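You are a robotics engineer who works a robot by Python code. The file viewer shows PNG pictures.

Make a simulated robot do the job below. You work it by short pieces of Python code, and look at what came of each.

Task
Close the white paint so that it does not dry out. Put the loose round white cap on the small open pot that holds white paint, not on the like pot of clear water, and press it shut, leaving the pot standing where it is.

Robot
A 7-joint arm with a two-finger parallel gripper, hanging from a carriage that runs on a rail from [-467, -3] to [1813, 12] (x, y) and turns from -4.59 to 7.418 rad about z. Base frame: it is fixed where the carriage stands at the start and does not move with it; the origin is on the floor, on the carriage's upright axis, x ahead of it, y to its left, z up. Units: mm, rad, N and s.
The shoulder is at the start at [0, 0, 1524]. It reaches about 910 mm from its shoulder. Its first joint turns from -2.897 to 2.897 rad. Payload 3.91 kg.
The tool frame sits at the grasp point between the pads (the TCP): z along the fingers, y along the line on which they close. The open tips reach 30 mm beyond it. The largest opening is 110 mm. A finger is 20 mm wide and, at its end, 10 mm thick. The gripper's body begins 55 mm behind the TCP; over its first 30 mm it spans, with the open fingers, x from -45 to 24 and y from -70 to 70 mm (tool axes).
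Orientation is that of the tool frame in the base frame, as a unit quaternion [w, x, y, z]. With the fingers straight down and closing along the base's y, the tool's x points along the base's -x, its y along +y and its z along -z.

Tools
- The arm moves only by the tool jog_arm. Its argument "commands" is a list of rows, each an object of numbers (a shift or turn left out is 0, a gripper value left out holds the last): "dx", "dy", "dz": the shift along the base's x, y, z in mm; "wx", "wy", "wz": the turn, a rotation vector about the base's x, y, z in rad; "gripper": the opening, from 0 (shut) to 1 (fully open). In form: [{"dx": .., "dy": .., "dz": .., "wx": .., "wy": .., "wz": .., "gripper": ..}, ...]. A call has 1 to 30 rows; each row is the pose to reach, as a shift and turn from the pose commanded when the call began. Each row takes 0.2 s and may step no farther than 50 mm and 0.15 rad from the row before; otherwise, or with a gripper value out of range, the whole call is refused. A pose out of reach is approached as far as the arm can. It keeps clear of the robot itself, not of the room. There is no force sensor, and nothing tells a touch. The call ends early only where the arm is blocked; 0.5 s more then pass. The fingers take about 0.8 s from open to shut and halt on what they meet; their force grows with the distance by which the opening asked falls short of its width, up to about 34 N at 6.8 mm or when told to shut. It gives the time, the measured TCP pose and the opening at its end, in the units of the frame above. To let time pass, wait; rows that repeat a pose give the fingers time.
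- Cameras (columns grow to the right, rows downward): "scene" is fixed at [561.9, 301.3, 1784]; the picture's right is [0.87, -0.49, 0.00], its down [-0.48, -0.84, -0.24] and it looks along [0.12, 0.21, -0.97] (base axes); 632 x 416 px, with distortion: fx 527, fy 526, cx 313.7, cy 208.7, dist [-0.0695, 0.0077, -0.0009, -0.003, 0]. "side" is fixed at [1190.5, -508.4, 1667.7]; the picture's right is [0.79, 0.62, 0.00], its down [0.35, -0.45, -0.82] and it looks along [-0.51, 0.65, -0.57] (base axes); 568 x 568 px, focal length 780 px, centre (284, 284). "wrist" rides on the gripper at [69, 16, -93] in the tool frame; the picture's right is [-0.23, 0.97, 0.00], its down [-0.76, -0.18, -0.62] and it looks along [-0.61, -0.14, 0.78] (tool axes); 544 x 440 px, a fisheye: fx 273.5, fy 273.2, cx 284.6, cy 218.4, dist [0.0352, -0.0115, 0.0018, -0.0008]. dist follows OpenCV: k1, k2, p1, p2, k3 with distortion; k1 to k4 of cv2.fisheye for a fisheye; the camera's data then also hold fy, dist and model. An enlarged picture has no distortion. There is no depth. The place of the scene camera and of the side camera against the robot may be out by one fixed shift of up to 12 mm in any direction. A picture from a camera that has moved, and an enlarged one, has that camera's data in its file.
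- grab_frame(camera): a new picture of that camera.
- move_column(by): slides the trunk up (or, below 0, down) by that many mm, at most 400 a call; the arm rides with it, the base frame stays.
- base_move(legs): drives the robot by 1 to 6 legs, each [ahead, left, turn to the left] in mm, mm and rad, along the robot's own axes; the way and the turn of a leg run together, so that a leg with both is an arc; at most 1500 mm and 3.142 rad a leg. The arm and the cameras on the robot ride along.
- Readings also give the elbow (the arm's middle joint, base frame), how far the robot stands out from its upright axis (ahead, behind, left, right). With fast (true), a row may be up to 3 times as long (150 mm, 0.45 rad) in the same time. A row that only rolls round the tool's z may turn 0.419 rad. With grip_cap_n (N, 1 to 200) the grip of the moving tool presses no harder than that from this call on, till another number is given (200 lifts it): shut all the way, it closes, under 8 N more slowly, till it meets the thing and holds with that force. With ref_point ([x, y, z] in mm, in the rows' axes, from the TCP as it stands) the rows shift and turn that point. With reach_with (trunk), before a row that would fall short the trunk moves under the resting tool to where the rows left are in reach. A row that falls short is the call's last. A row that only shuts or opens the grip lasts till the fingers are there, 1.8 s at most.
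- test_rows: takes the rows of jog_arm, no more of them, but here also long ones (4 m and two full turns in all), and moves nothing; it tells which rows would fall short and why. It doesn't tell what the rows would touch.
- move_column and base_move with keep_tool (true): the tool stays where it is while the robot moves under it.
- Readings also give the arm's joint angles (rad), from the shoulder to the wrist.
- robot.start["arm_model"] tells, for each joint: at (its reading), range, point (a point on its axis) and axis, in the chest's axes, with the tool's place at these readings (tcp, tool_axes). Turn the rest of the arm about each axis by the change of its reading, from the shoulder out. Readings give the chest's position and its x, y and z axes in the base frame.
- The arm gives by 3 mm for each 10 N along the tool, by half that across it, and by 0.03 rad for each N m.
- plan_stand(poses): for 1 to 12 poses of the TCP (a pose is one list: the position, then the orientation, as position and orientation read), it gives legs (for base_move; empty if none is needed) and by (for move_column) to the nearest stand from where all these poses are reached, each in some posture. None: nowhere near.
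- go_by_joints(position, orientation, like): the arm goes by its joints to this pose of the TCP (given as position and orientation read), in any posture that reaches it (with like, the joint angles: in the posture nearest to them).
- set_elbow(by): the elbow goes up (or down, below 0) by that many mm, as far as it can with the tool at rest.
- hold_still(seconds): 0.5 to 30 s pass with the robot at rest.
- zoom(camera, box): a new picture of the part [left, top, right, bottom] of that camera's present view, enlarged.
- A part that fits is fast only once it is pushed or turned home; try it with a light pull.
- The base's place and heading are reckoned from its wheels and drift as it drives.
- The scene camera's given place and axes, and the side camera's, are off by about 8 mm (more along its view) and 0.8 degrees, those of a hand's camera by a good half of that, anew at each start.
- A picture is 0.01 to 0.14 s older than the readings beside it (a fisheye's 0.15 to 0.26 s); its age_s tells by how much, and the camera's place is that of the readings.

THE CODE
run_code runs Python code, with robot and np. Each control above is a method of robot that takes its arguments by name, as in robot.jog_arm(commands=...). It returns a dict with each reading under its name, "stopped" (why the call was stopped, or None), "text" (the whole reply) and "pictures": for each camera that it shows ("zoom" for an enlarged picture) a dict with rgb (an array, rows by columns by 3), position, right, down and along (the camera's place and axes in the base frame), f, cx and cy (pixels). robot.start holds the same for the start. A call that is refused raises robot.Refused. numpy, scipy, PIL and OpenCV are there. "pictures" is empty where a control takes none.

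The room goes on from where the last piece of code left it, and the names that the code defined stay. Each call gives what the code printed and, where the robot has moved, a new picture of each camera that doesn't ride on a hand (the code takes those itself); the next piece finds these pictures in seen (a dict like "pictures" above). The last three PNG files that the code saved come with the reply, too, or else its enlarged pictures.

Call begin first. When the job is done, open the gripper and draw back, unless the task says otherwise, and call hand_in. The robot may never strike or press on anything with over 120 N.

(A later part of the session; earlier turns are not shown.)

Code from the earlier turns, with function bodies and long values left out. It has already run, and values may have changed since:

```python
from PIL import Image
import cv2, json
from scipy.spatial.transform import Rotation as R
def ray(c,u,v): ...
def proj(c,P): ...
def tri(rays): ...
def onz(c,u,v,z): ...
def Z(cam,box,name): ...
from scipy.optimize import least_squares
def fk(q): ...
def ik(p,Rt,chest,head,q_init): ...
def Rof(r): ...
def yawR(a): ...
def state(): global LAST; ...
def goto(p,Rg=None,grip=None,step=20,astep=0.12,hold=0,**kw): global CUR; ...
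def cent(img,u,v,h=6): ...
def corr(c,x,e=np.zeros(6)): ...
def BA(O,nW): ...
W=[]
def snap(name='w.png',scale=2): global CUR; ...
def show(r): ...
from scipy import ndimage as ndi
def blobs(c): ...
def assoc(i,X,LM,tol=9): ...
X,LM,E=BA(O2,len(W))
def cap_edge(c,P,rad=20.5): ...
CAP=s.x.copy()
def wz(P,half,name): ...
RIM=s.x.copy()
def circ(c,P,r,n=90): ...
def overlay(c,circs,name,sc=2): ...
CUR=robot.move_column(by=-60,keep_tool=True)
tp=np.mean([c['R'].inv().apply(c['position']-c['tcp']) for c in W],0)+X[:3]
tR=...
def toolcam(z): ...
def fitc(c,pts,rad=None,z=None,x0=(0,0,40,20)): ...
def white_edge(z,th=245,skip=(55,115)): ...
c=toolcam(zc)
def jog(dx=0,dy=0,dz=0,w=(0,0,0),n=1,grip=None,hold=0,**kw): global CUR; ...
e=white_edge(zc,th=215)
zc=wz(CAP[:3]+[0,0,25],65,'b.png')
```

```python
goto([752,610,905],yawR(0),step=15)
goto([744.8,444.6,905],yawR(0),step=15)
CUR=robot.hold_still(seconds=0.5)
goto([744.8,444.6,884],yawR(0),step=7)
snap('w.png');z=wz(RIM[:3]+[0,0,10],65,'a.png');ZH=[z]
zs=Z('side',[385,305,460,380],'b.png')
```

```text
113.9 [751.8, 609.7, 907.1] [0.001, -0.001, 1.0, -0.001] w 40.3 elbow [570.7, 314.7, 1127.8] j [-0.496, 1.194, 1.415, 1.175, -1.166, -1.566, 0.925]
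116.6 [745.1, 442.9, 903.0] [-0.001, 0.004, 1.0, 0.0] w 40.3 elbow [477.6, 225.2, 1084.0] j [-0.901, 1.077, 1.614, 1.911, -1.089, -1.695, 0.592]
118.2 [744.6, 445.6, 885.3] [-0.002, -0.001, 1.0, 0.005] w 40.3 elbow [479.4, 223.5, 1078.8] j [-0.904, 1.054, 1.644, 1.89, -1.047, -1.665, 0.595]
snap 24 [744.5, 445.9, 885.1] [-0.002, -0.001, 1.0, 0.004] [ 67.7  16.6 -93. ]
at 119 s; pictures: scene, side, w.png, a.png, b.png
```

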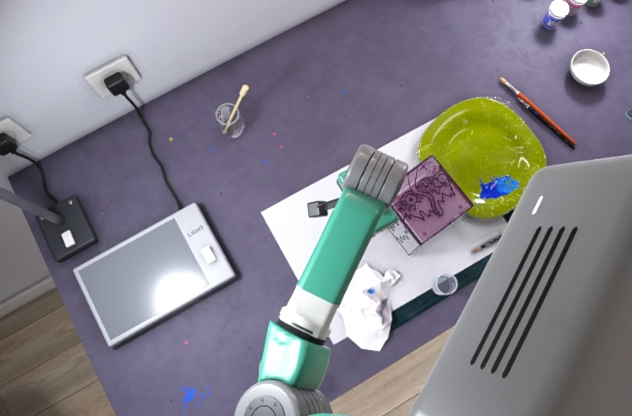

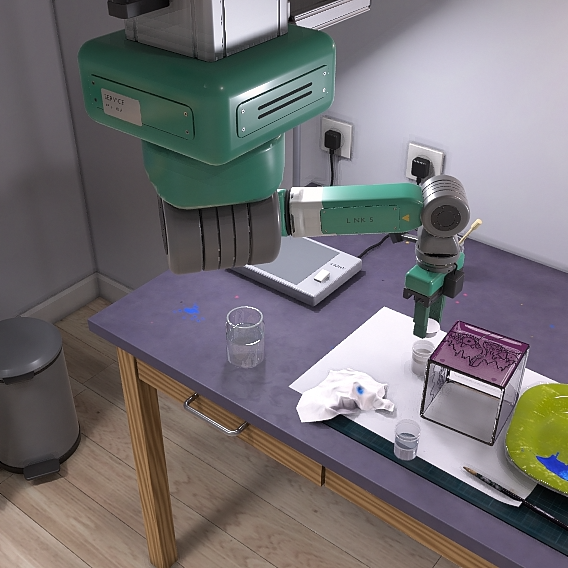

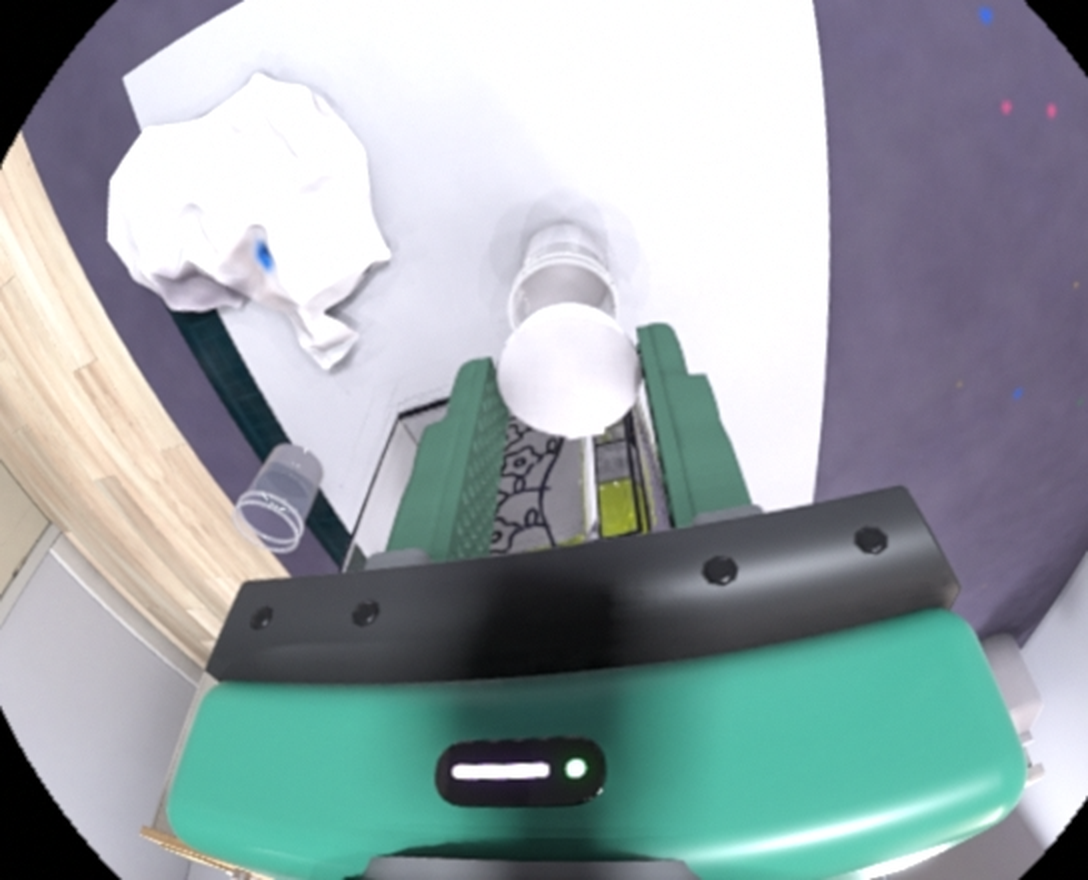

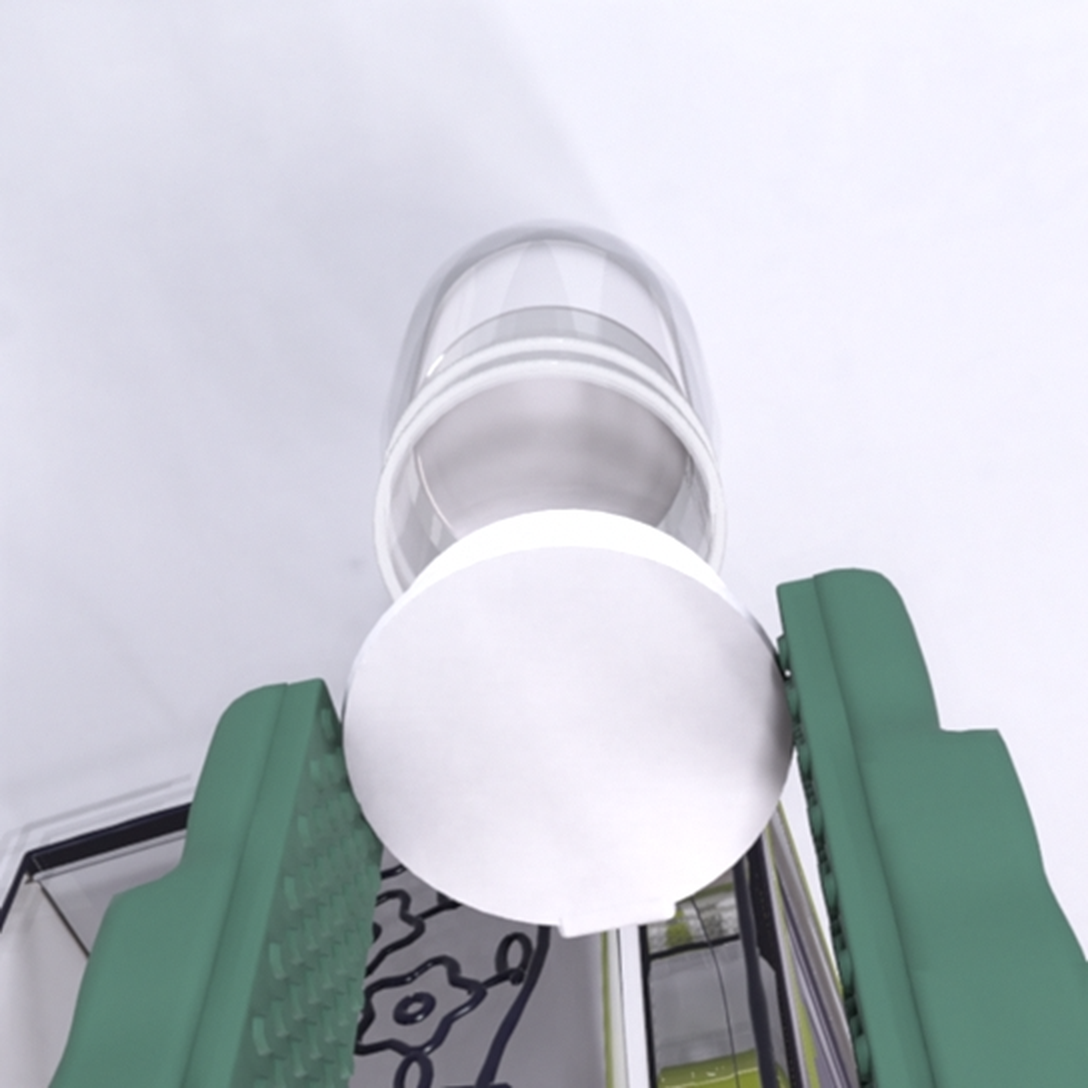

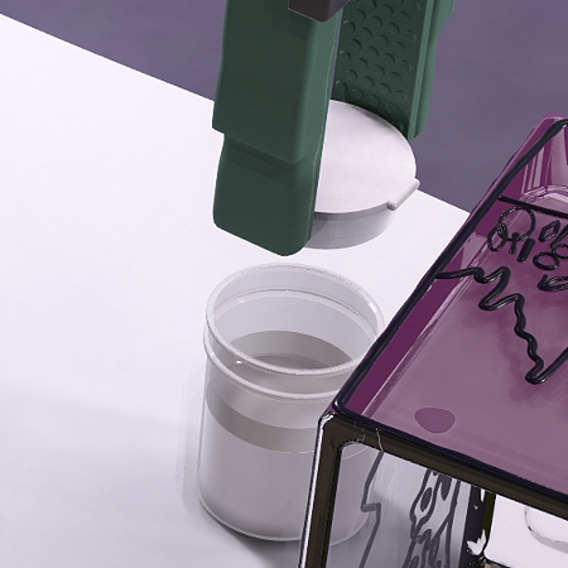

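```python
def rel(z,capw,rimw,zs,caps,rims):
    cw=toolcam(z);Rt=z['R']
    cap,res=fitc(cw,capw,rad=20.35,x0=(0,0,25,20));print('cap in tool',cap,res)
    capb=z['tcp']+Rt.apply(cap[:3])
    # wrist cam in base
    cb=dict(cw);cb.update(position=z['tcp']+Rt.apply(cw['position']),right=Rt.apply(cw['right']),down=Rt.apply(cw['down']),along=Rt.apply(cw['along']))
    def res_c(c,pts,P,r,sc):
        q=np.array([onz(c,u/sc-(.25 if sc==2 else 0),v/sc-(.25 if sc==2 else 0),P[2]) for u,v in pts]);return np.hypot(q[:,0]-P[0],q[:,1]-P[1])-r
    def f(x):
        P=x[:3];cs=dict(zs);cs['position']=zs['position']+x[3:6]
        return np.r_[res_c(cb,rimw,P,x[6],2),res_c(cs,rims,P,x[6],1),res_c(cs,caps,capb,20.35,1),(x[3:6]-[3,-1,-15])/30]
    s=least_squares(f,[745,445,816,3,-1,-15,19.7]);print('rim',s.x.round(2),'res',s.fun.round(2));print('cap top',capb.round(2),'rim-cap',(s.x[:3]-capb).round(2))
    cs=dict(zs);cs['position']=zs['position']+s.x[3:6]
    return cb,cs,capb,s.x
cb,cs,capb,xx=rel(z,[(343,737),(795,737),(568,547),(450,576),(690,580),(440,893),(730,868),(520,921)],[(374,520),(727,525),(550,362),(385,580),(719,570),(450,391),(655,394)],
  zs,[(416,168),(330,213),(380,206),(335,101),(380,117)],[(206,312),(280,264),(384,322),(310,376),(240,359),(345,277)])
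overlay(cb,[(capb,20.35,(255,0,0)),(xx[:3],xx[6],(0,0,255))],'a.png')
overlay(cs,[(capb,20.35,(255,0,0)),(xx[:3],xx[6],(0,0,255)),(capb-[0,0,12.5],17.6,(0,160,0))],'b.png')
```

```text
cap in tool [-0.95  0.46 25.18 20.35] 0.24
rim [744.98 444.83 814.86   1.21   3.31 -20.15  19.72] res [ 0.01  0.05 -0.04 -0.08 -0.12 -0.06  0.   -0.01 -0.1  -0.14  0.    0.18  0.32 -0.03  0.07  0.1   0.16 -0.04 -0.06  0.14 -0.17]
cap top [745.35 446.56 859.92] rim-cap [ -0.37  -1.73 -45.06]
at 119 s; pictures: a.png, b.png
```

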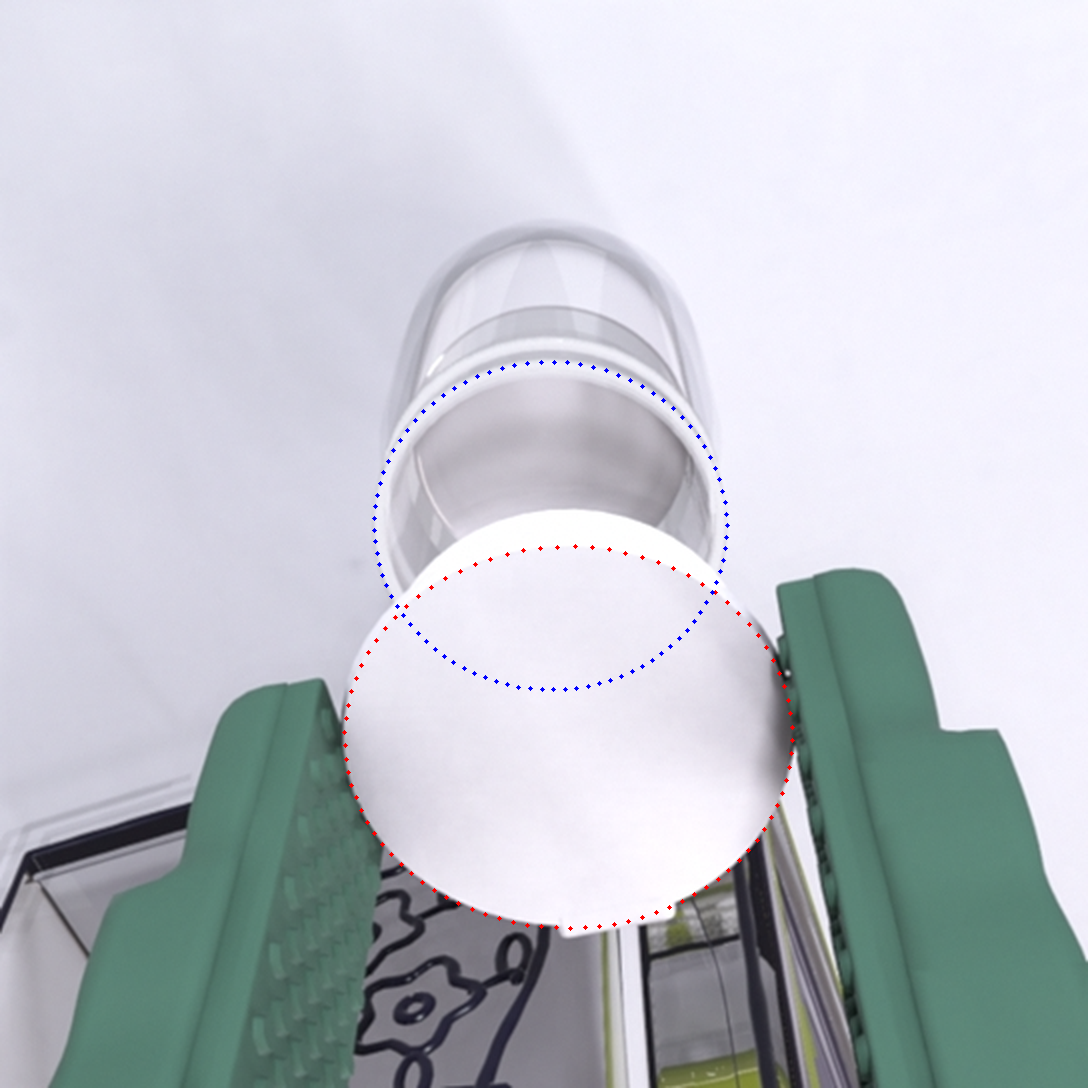

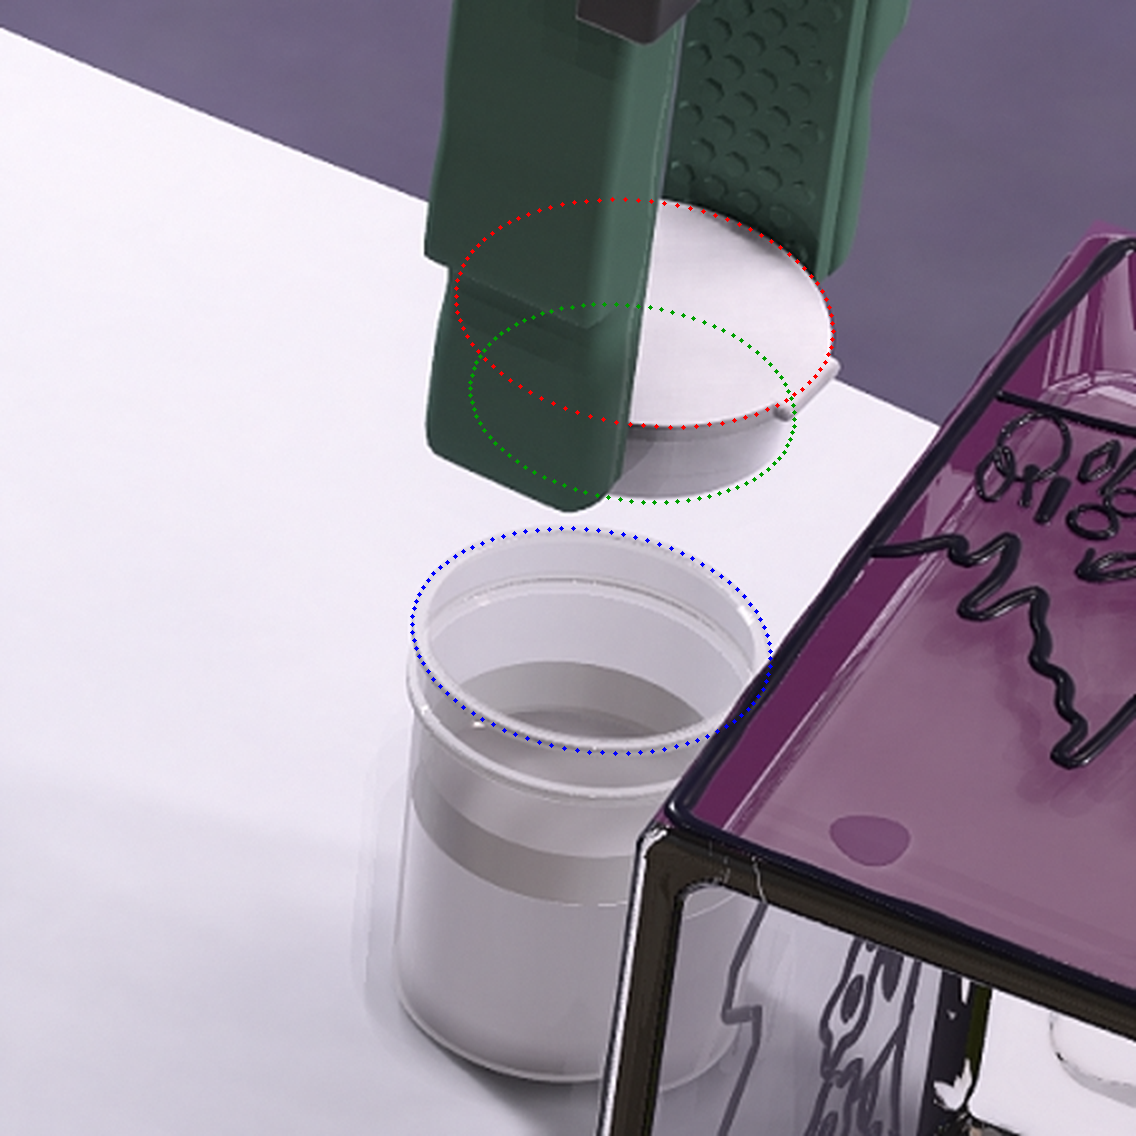

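```python
jog(dx=-0.3,dy=-1.5,dz=-28,n=8)
snap(None);z=wz([745,445,820],52,'a.png')
zs=Z('side',[395,320,455,380],'b.png')
Image.fromarray(zs['rgb']).resize((1136,1136),Image.LANCZOS).save('b.png')
```

```text
120.9 [745.1, 444.5, 856.2] [-0.002, -0.001, 1.0, 0.004] w 40.3 elbow [485.1, 220.3, 1063.6] j [-0.913, 1.021, 1.688, 1.852, -1.004, -1.62, 0.618]
snap 25 [745.0, 444.6, 856.5] [-0.002, -0.001, 1.0, 0.004] [ 68.5  15.9 -92.7]
at 122 s; pictures: scene, side, a.png, b.png
```

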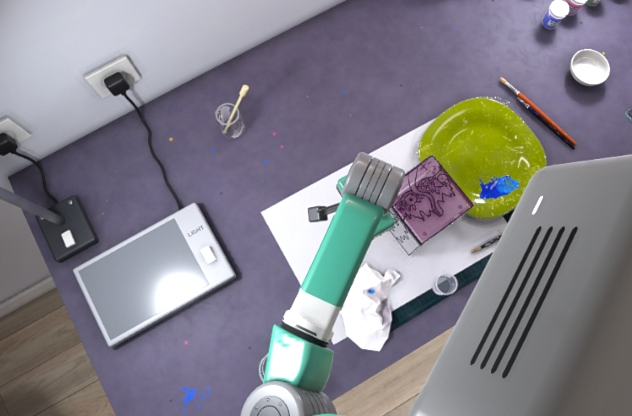

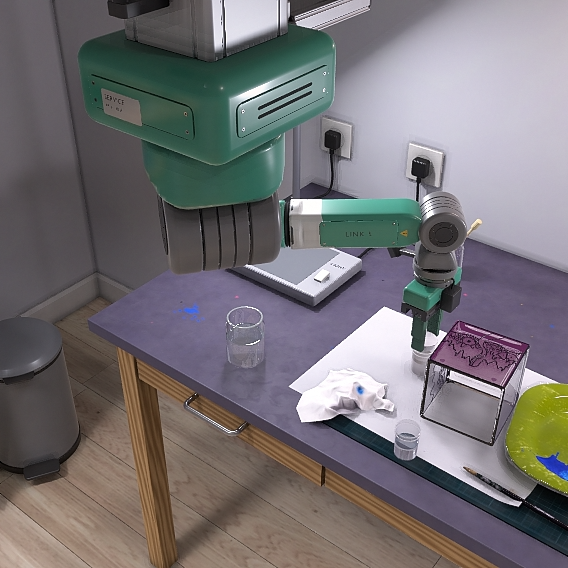

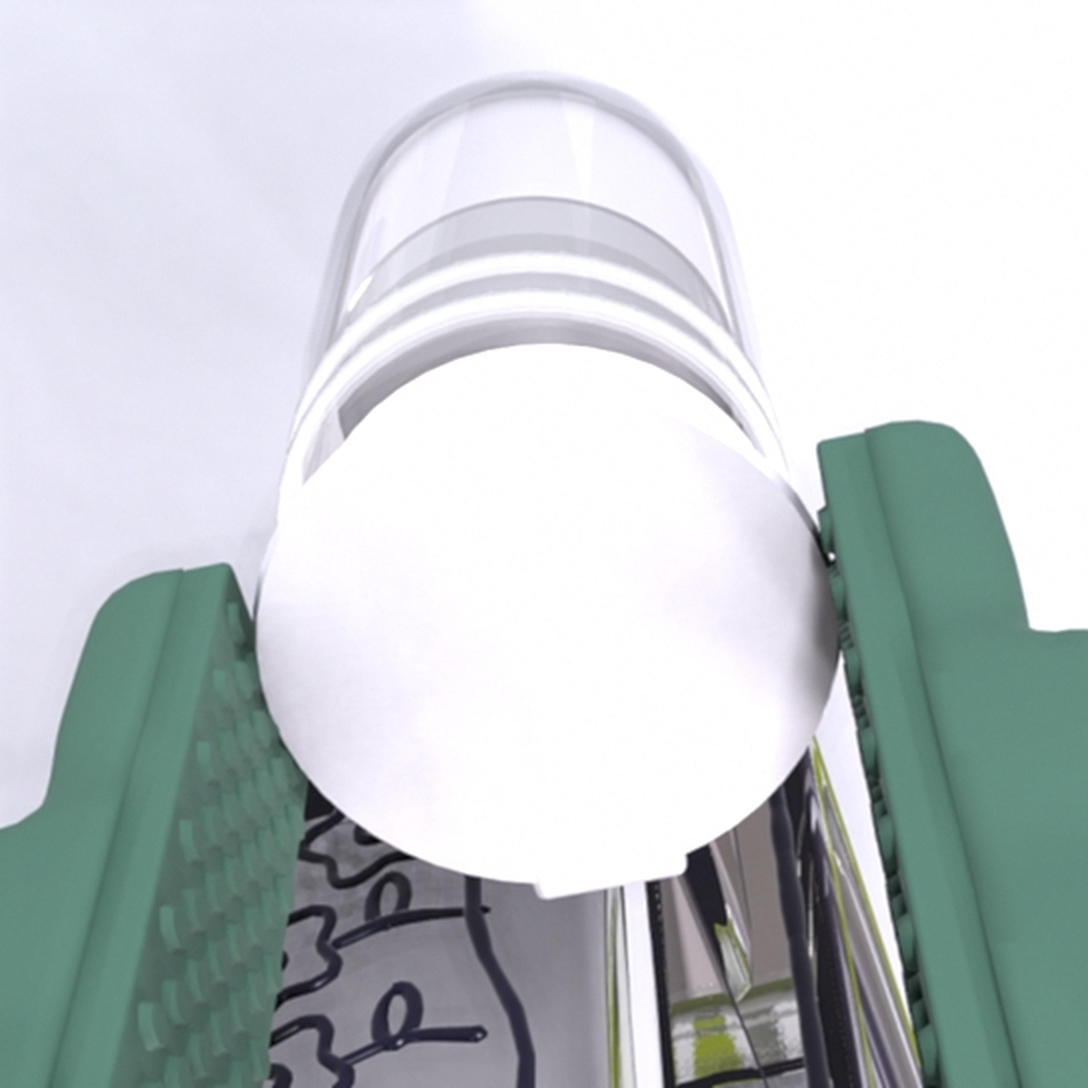

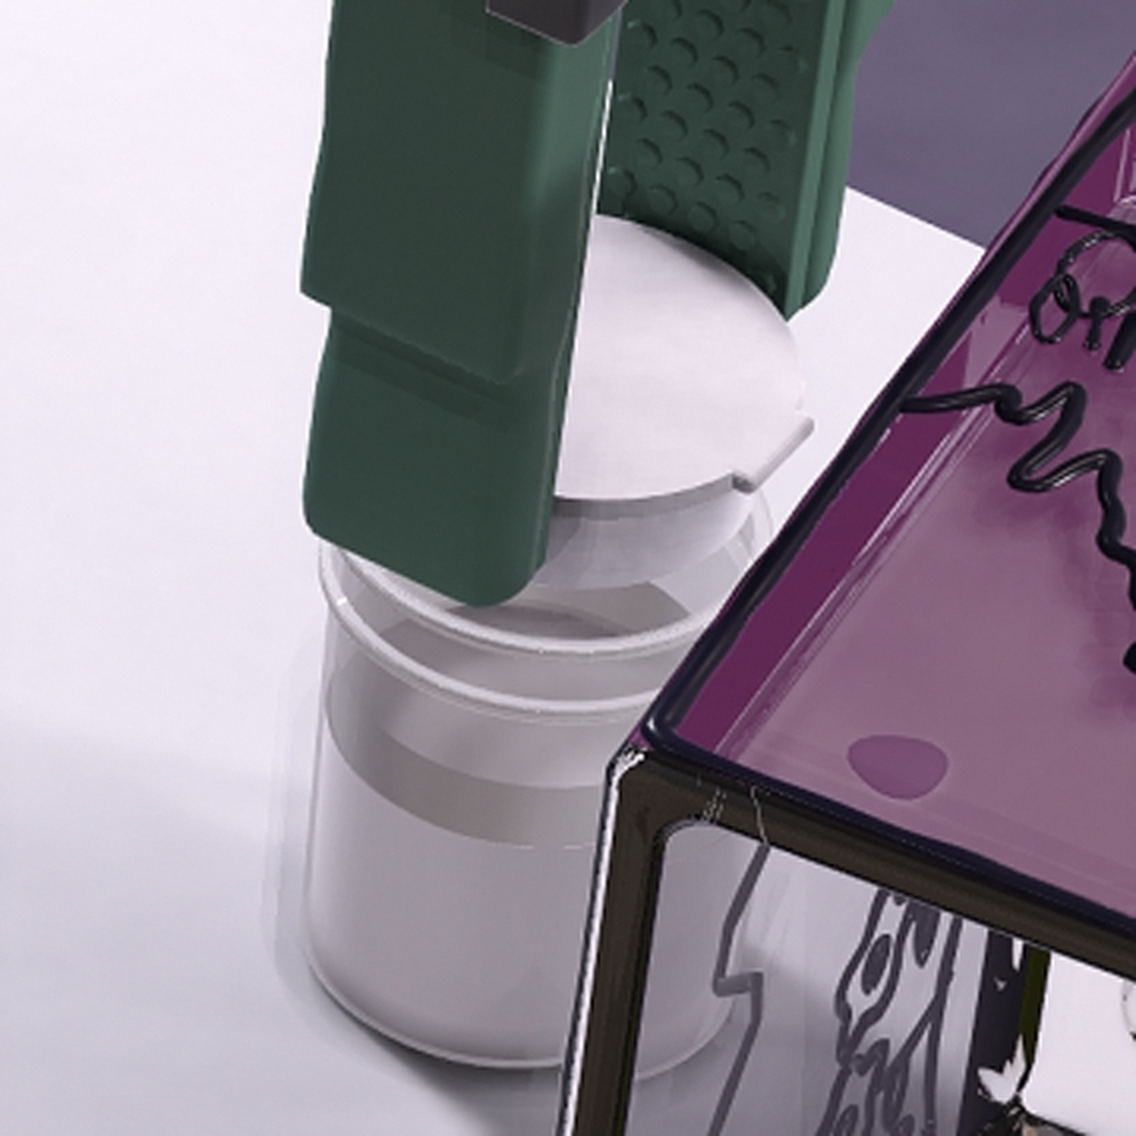

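```python
zs0=robot.zoom(camera='side',box=[395,320,455,380])['pictures']['zoom']
prev=proj(zs,[0,0,0])
rimpts=proj(dict(zs,position=cs['position']),xx[:3]+xx[6]*np.array([[np.cos(a),np.sin(a),0] for a in np.linspace(0,6,7)]))
cb2,cs2,capb2,xx2=rel(z,[(257,636),(841,640),(310,784),(420,862),(520,884),(720,832),(790,768),(790,497)],[(278,500),(540,290),(400,324),(680,332),(320,400),(762,420)],
  zs,[(u/2-.25,v/2-.25) for u,v in [(600,214),(700,241),(787,319),(805,380),(570,497),(660,496),(730,475)]],[tuple(p) for p in rimpts])
overlay(cb2,[(capb2,20.35,(255,0,0)),(xx2[:3],xx2[6],(0,0,255)),(capb2-[0,0,12.5],17.0,(0,160,0))],'a.png')
overlay(cs2,[(capb2,20.35,(255,0,0)),(xx2[:3],xx2[6],(0,0,255)),(capb2-[0,0,12.5],17.0,(0,160,0))],'b.png')
```

```text
cap in tool [-0.14  0.49 24.41 20.35] 0.25
rim [745.3  444.41 814.36  -0.65   7.54 -24.67  19.58] res [-0.03  0.14  0.07  0.01 -0.3  -0.2   0.02  0.02  0.05  0.08  0.08  0.05  0.02  0.02  0.51 -0.2  -0.15  0.1   0.23  0.12 -0.12  0.28 -0.32]
cap top [745.04 445.29 832.09] rim-cap [  0.26  -0.88 -17.73]
at 122 s; pictures: a.png, b.png
```

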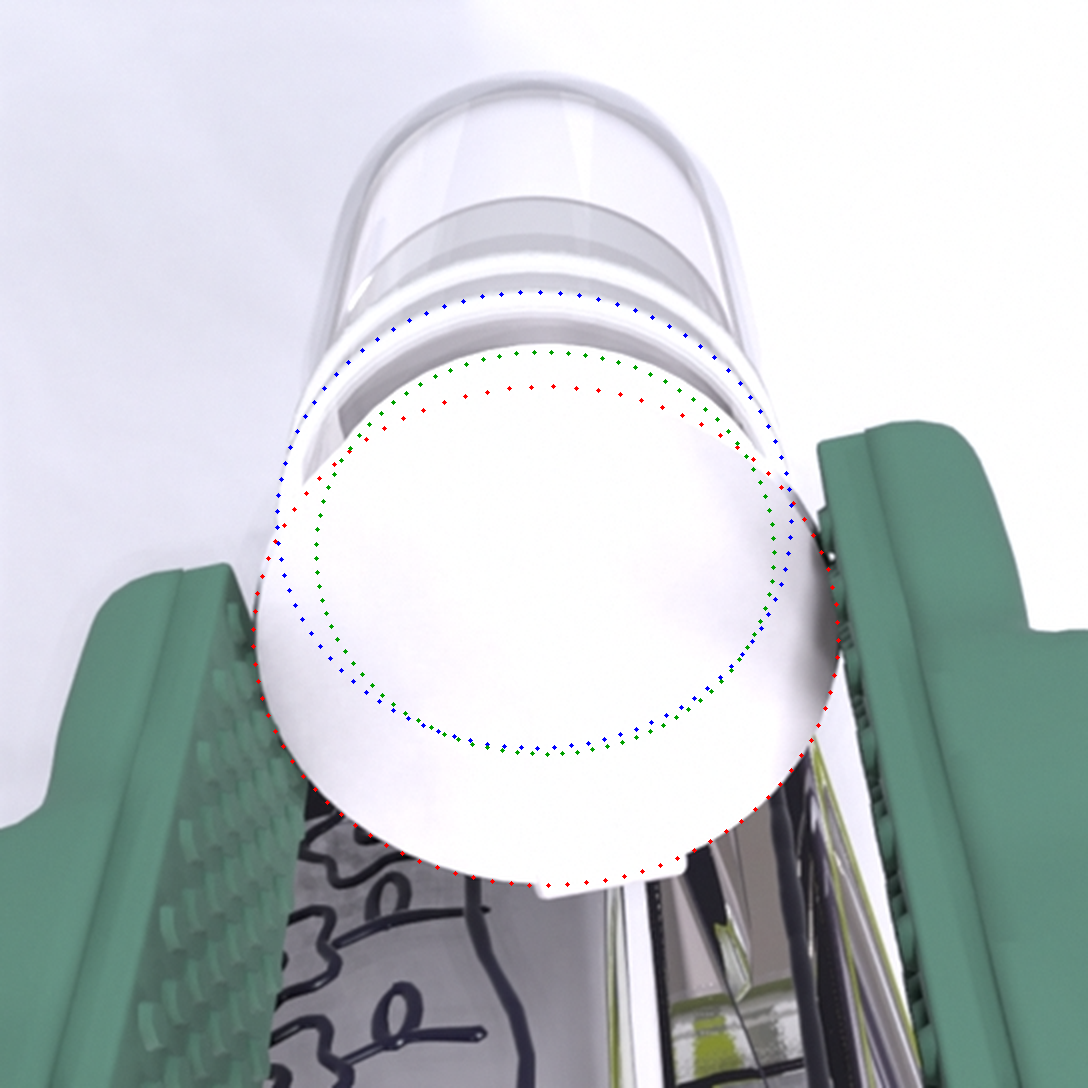

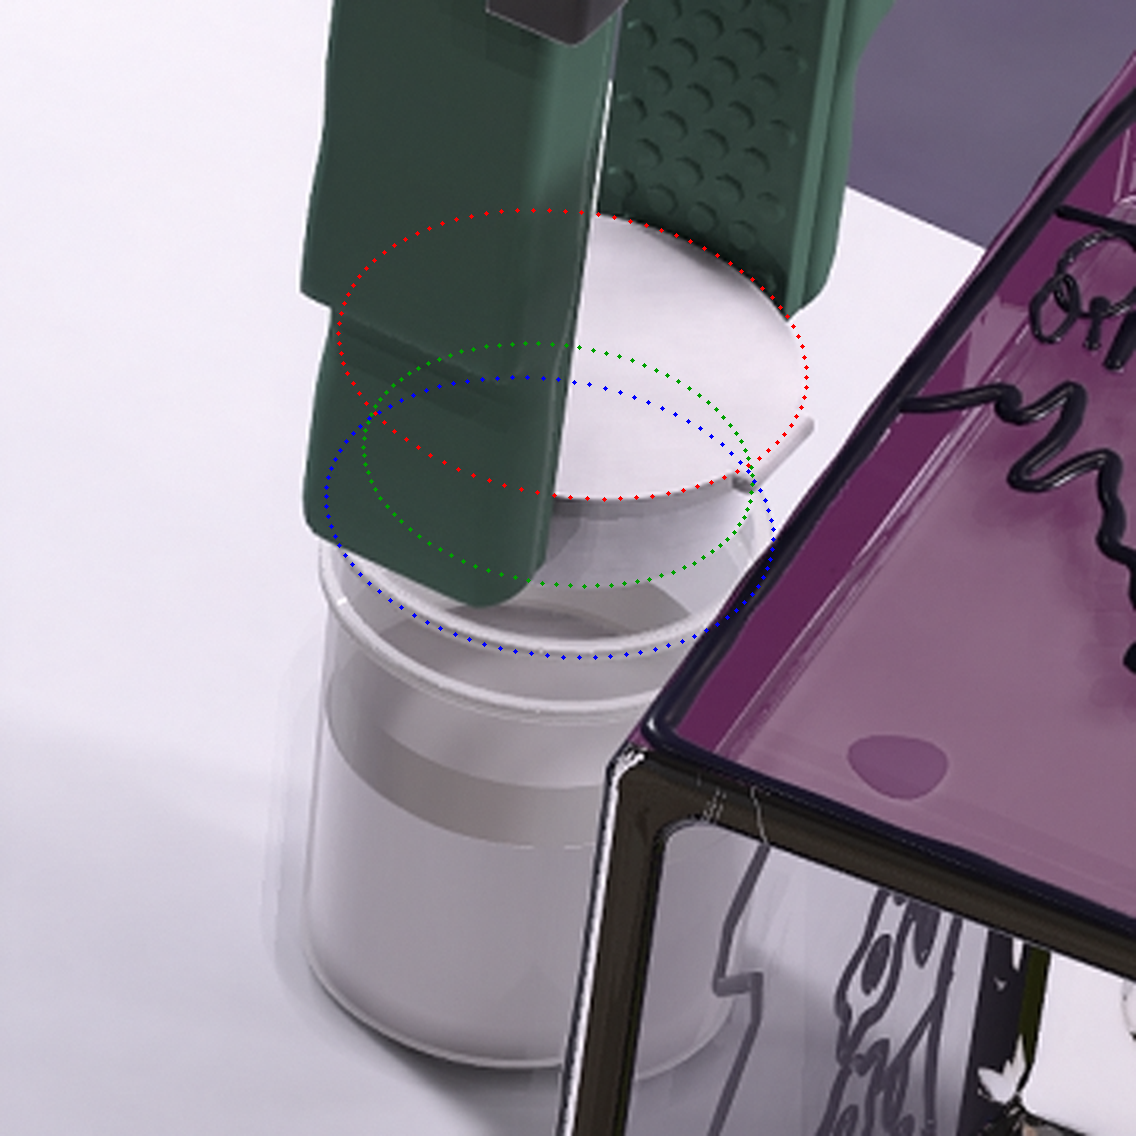

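```python
jog(dx=0.2,dy=-0.8,dz=-2,n=2)
jog(dz=-7,n=7)
def look():
    global z,zs
    snap(None);z=wz([745,445,818],56,'a.png')
    zs=Z('side',[395,320,455,380],'b.png')
    Image.fromarray(zs['rgb']).resize((1136,1136),Image.LANCZOS).save('b.png')
look()
```

```text
122.4 [744.8, 443.7, 854.6] [-0.002, -0.001, 1.0, 0.005] w 40.3 elbow [482.5, 214.3, 1062.6] j [-0.915, 1.018, 1.693, 1.854, -0.998, -1.618, 0.616]
124.3 [744.5, 444.4, 846.3] [-0.002, -0.001, 1.0, 0.004] w 40.3 elbow [482.2, 215.6, 1061.7] j [-0.916, 1.011, 1.702, 1.838, -0.988, -1.604, 0.627]
snap 26 [744.6, 444.3, 846.3] [-0.002, -0.001, 1.0, 0.004] [ 69.3  16.4 -94.9]
at 125 s; pictures: scene, side, a.png, b.png
```

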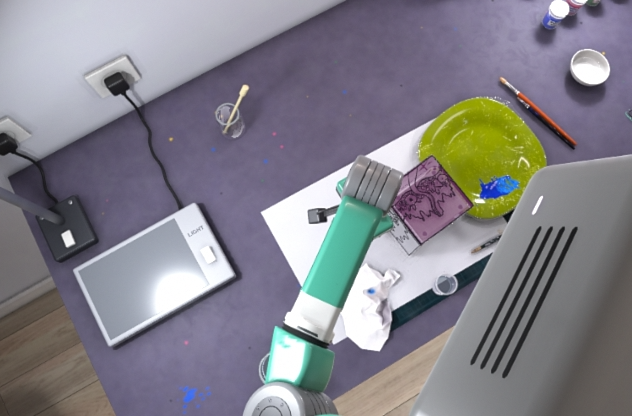

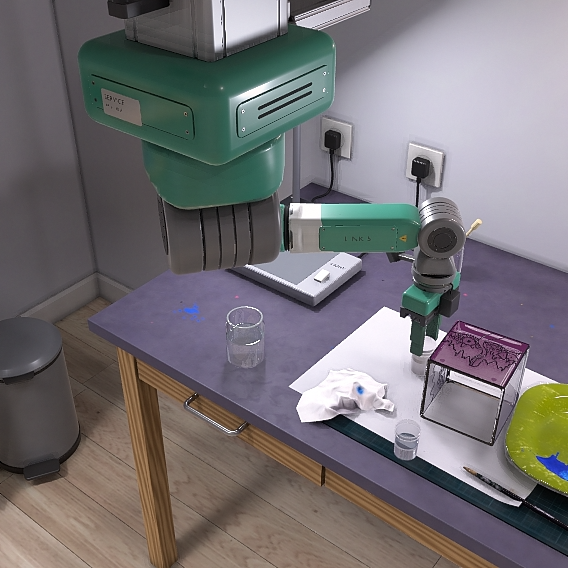

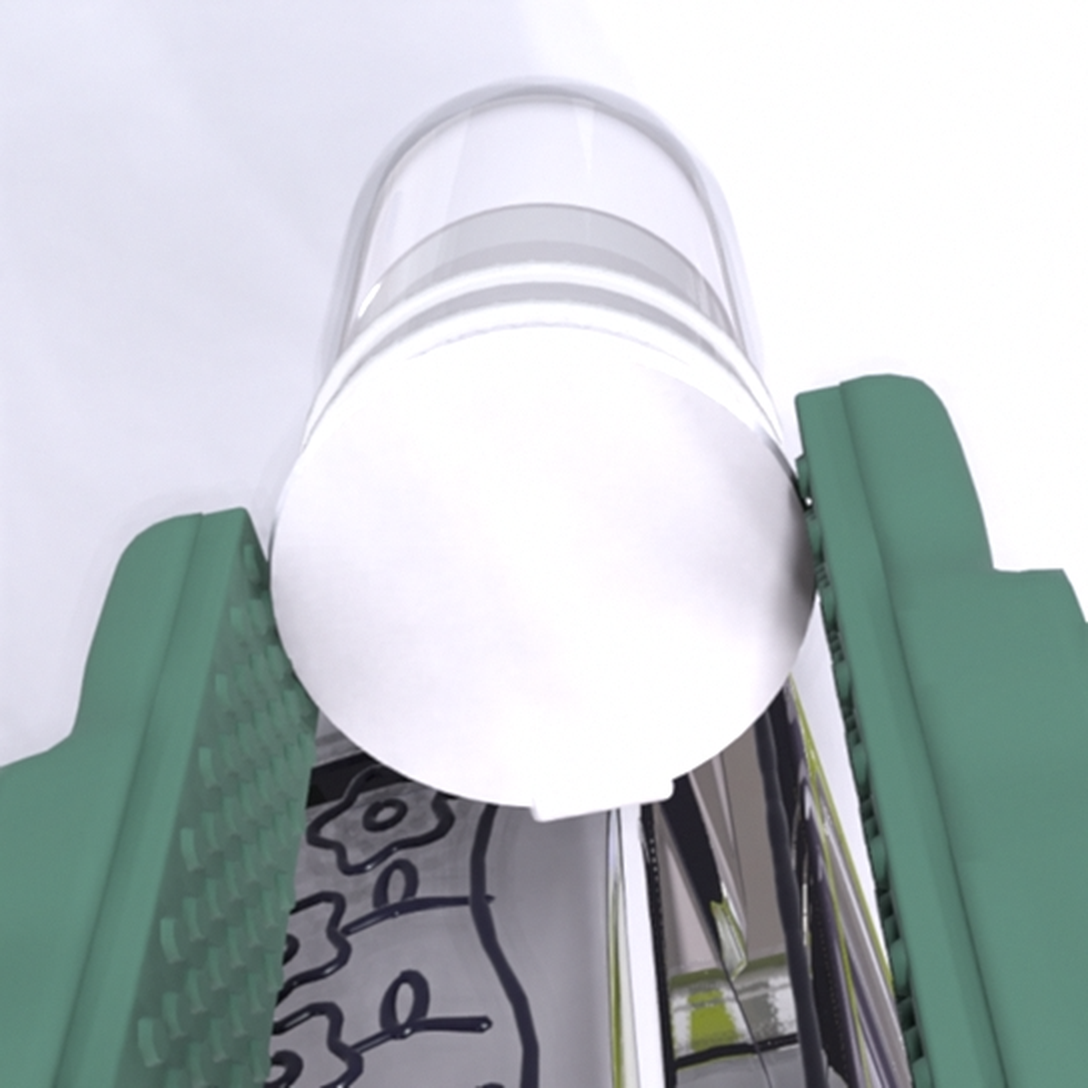

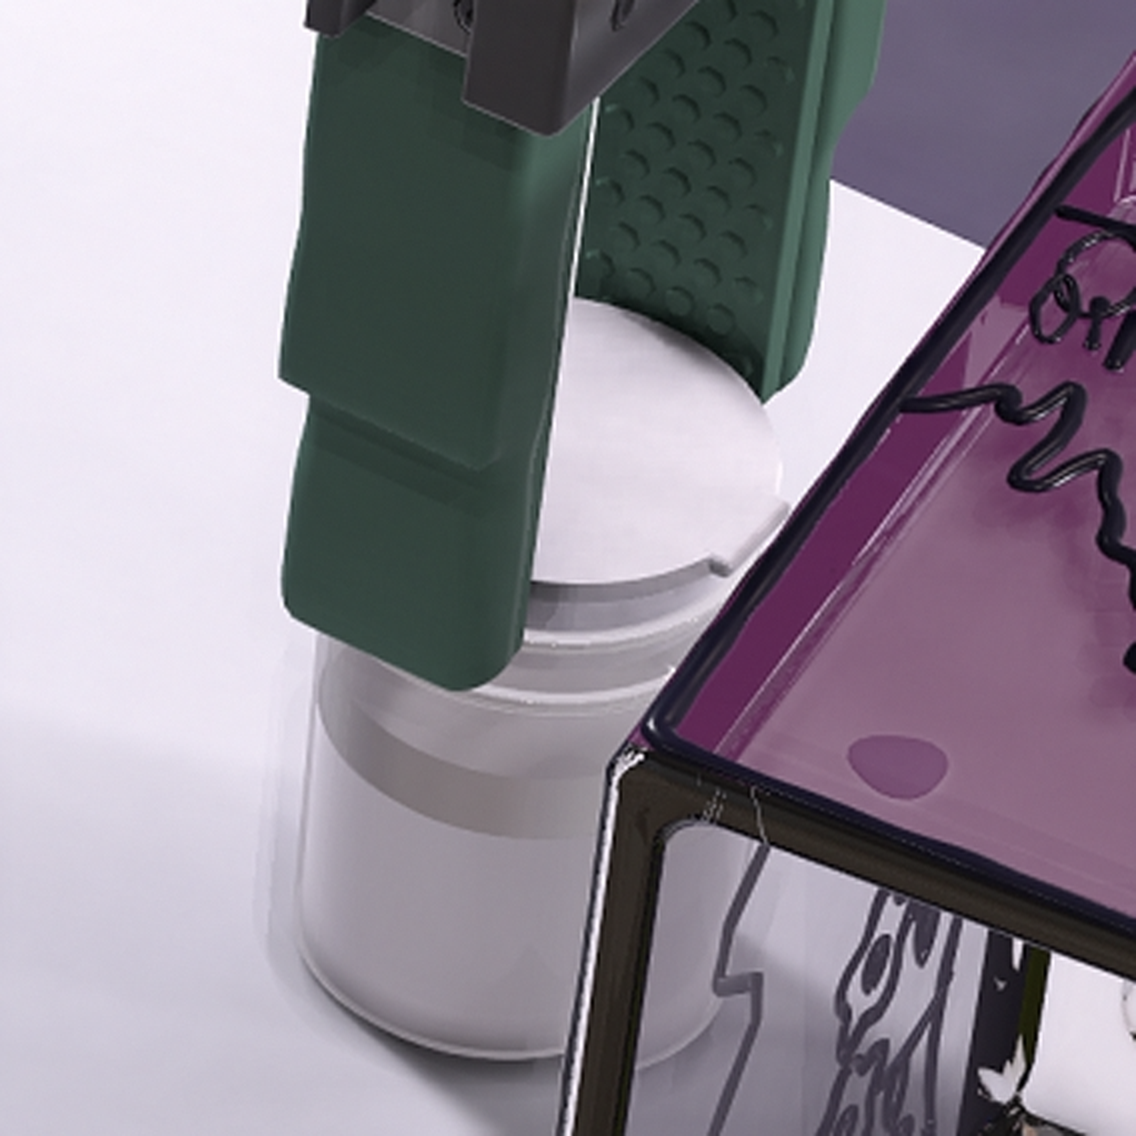

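```python
jog(dz=-6,n=6)
look()
```

```text
126.7 [745.4, 444.5, 841.2] [-0.002, -0.001, 1.0, 0.004] w 40.3 elbow [484.6, 214.7, 1057.2] j [-0.916, 1.004, 1.709, 1.829, -0.981, -1.595, 0.628]
snap 27 [745.3, 444.5, 841.3] [-0.002, -0.001, 1.0, 0.004] [ 69.2  15.5 -93.2]
at 127 s; pictures: scene, side, a.png, b.png
```

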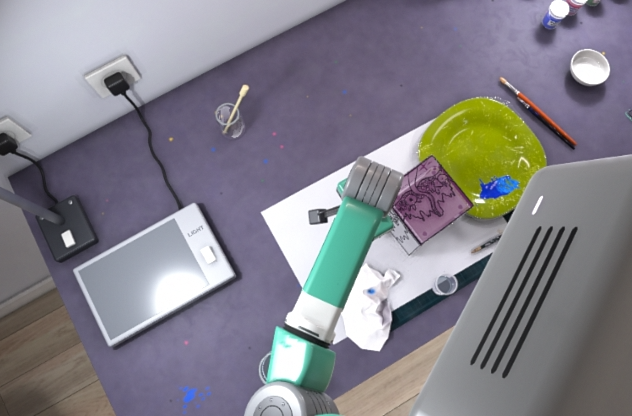

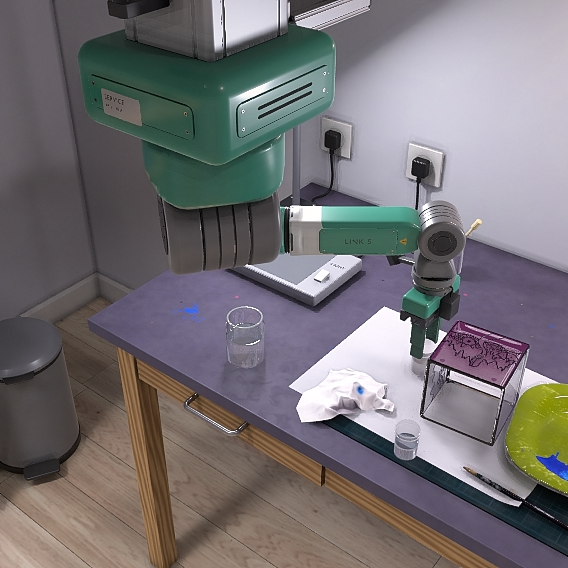

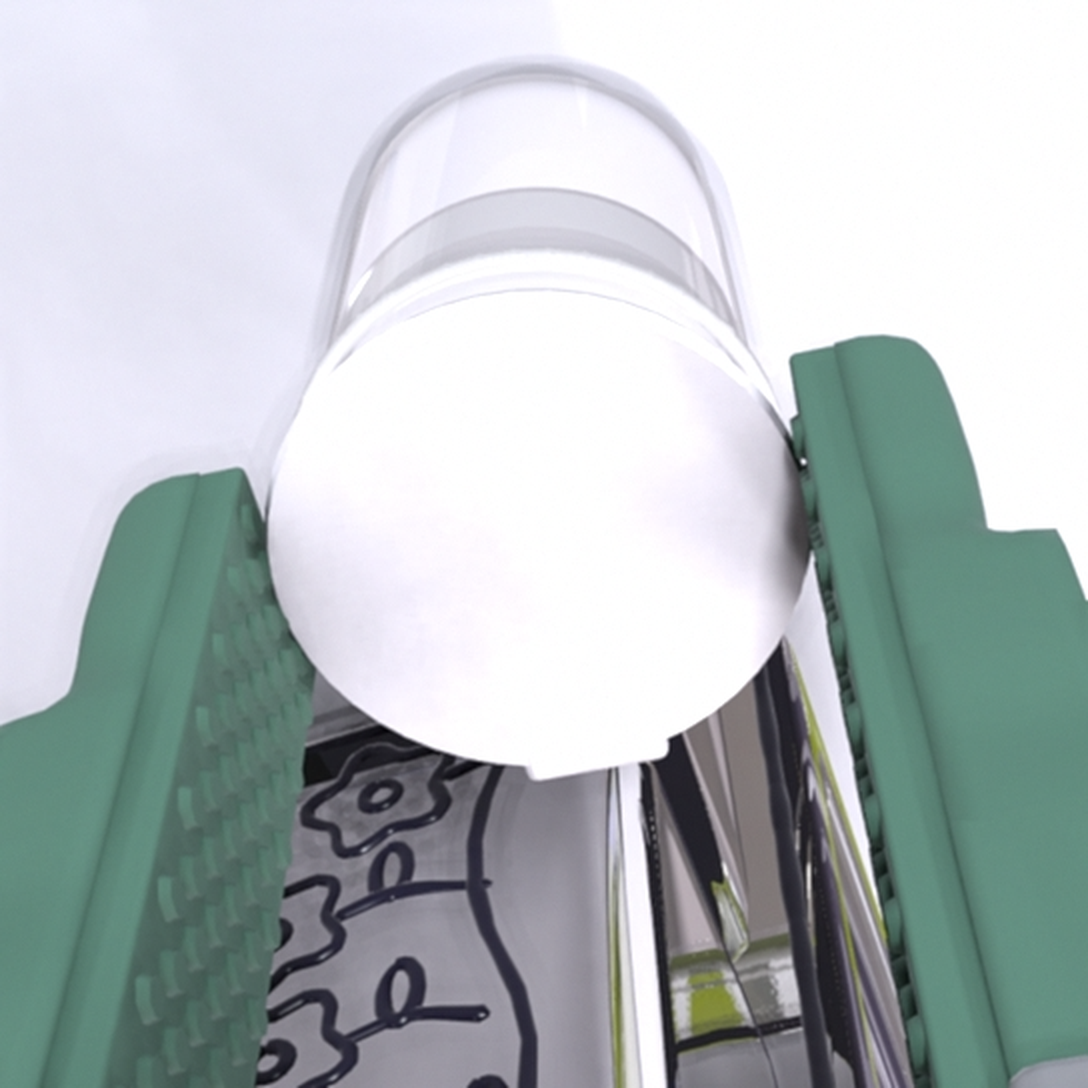

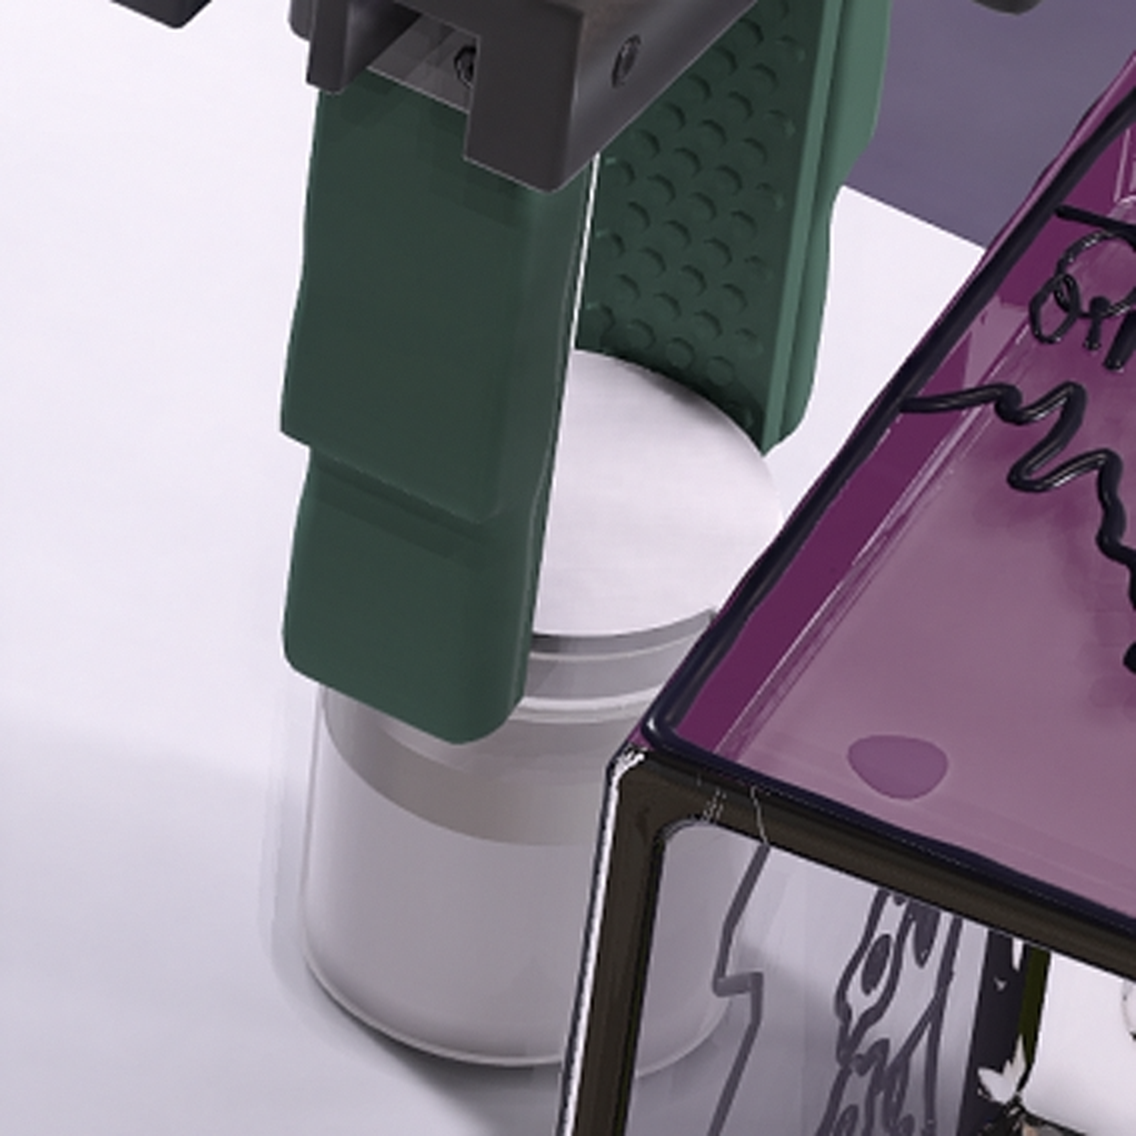

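```python
jog(grip=0.52,hold=3)
jog(dz=22,n=5)
snap(None);z=wz([745,445,812],50,'c.png');zpre=z
zs_pre=Z('side',[395,320,455,380],'b.png');Image.fromarray(zs_pre['rgb']).resize((1136,1136),Image.LANCZOS).save('b.png')
jog(grip=0.06,hold=4)
snap(None);z=wz([745,445,818],56,'a.png')
```

```text
128.6 [745.3, 444.5, 841.3] [-0.002, -0.001, 1.0, 0.004] w 57.4 elbow [484.6, 214.7, 1057.2] j [-0.916, 1.004, 1.709, 1.831, -0.979, -1.595, 0.628]
130.1 [744.9, 444.8, 865.0] [-0.002, -0.001, 1.0, 0.004] w 57.4 elbow [481.9, 214.9, 1065.9] j [-0.916, 1.025, 1.676, 1.866, -1.009, -1.635, 0.614]
snap 28 [745.0, 444.8, 864.8] [-0.002, -0.001, 1.0, 0.004] [ 69.2  15.4 -92.5]
134.1 [745.0, 444.8, 865.1] [-0.002, -0.001, 1.0, 0.004] w 7.7 elbow [481.9, 214.9, 1065.9] j [-0.916, 1.023, 1.676, 1.866, -1.009, -1.637, 0.614]
snap 29 [745.0, 444.8, 865.1] [-0.002, -0.001, 1.0, 0.004] [ 69.2  15.3 -92.5]
at 135 s; pictures: scene, side, c.png, b.png, a.png
```

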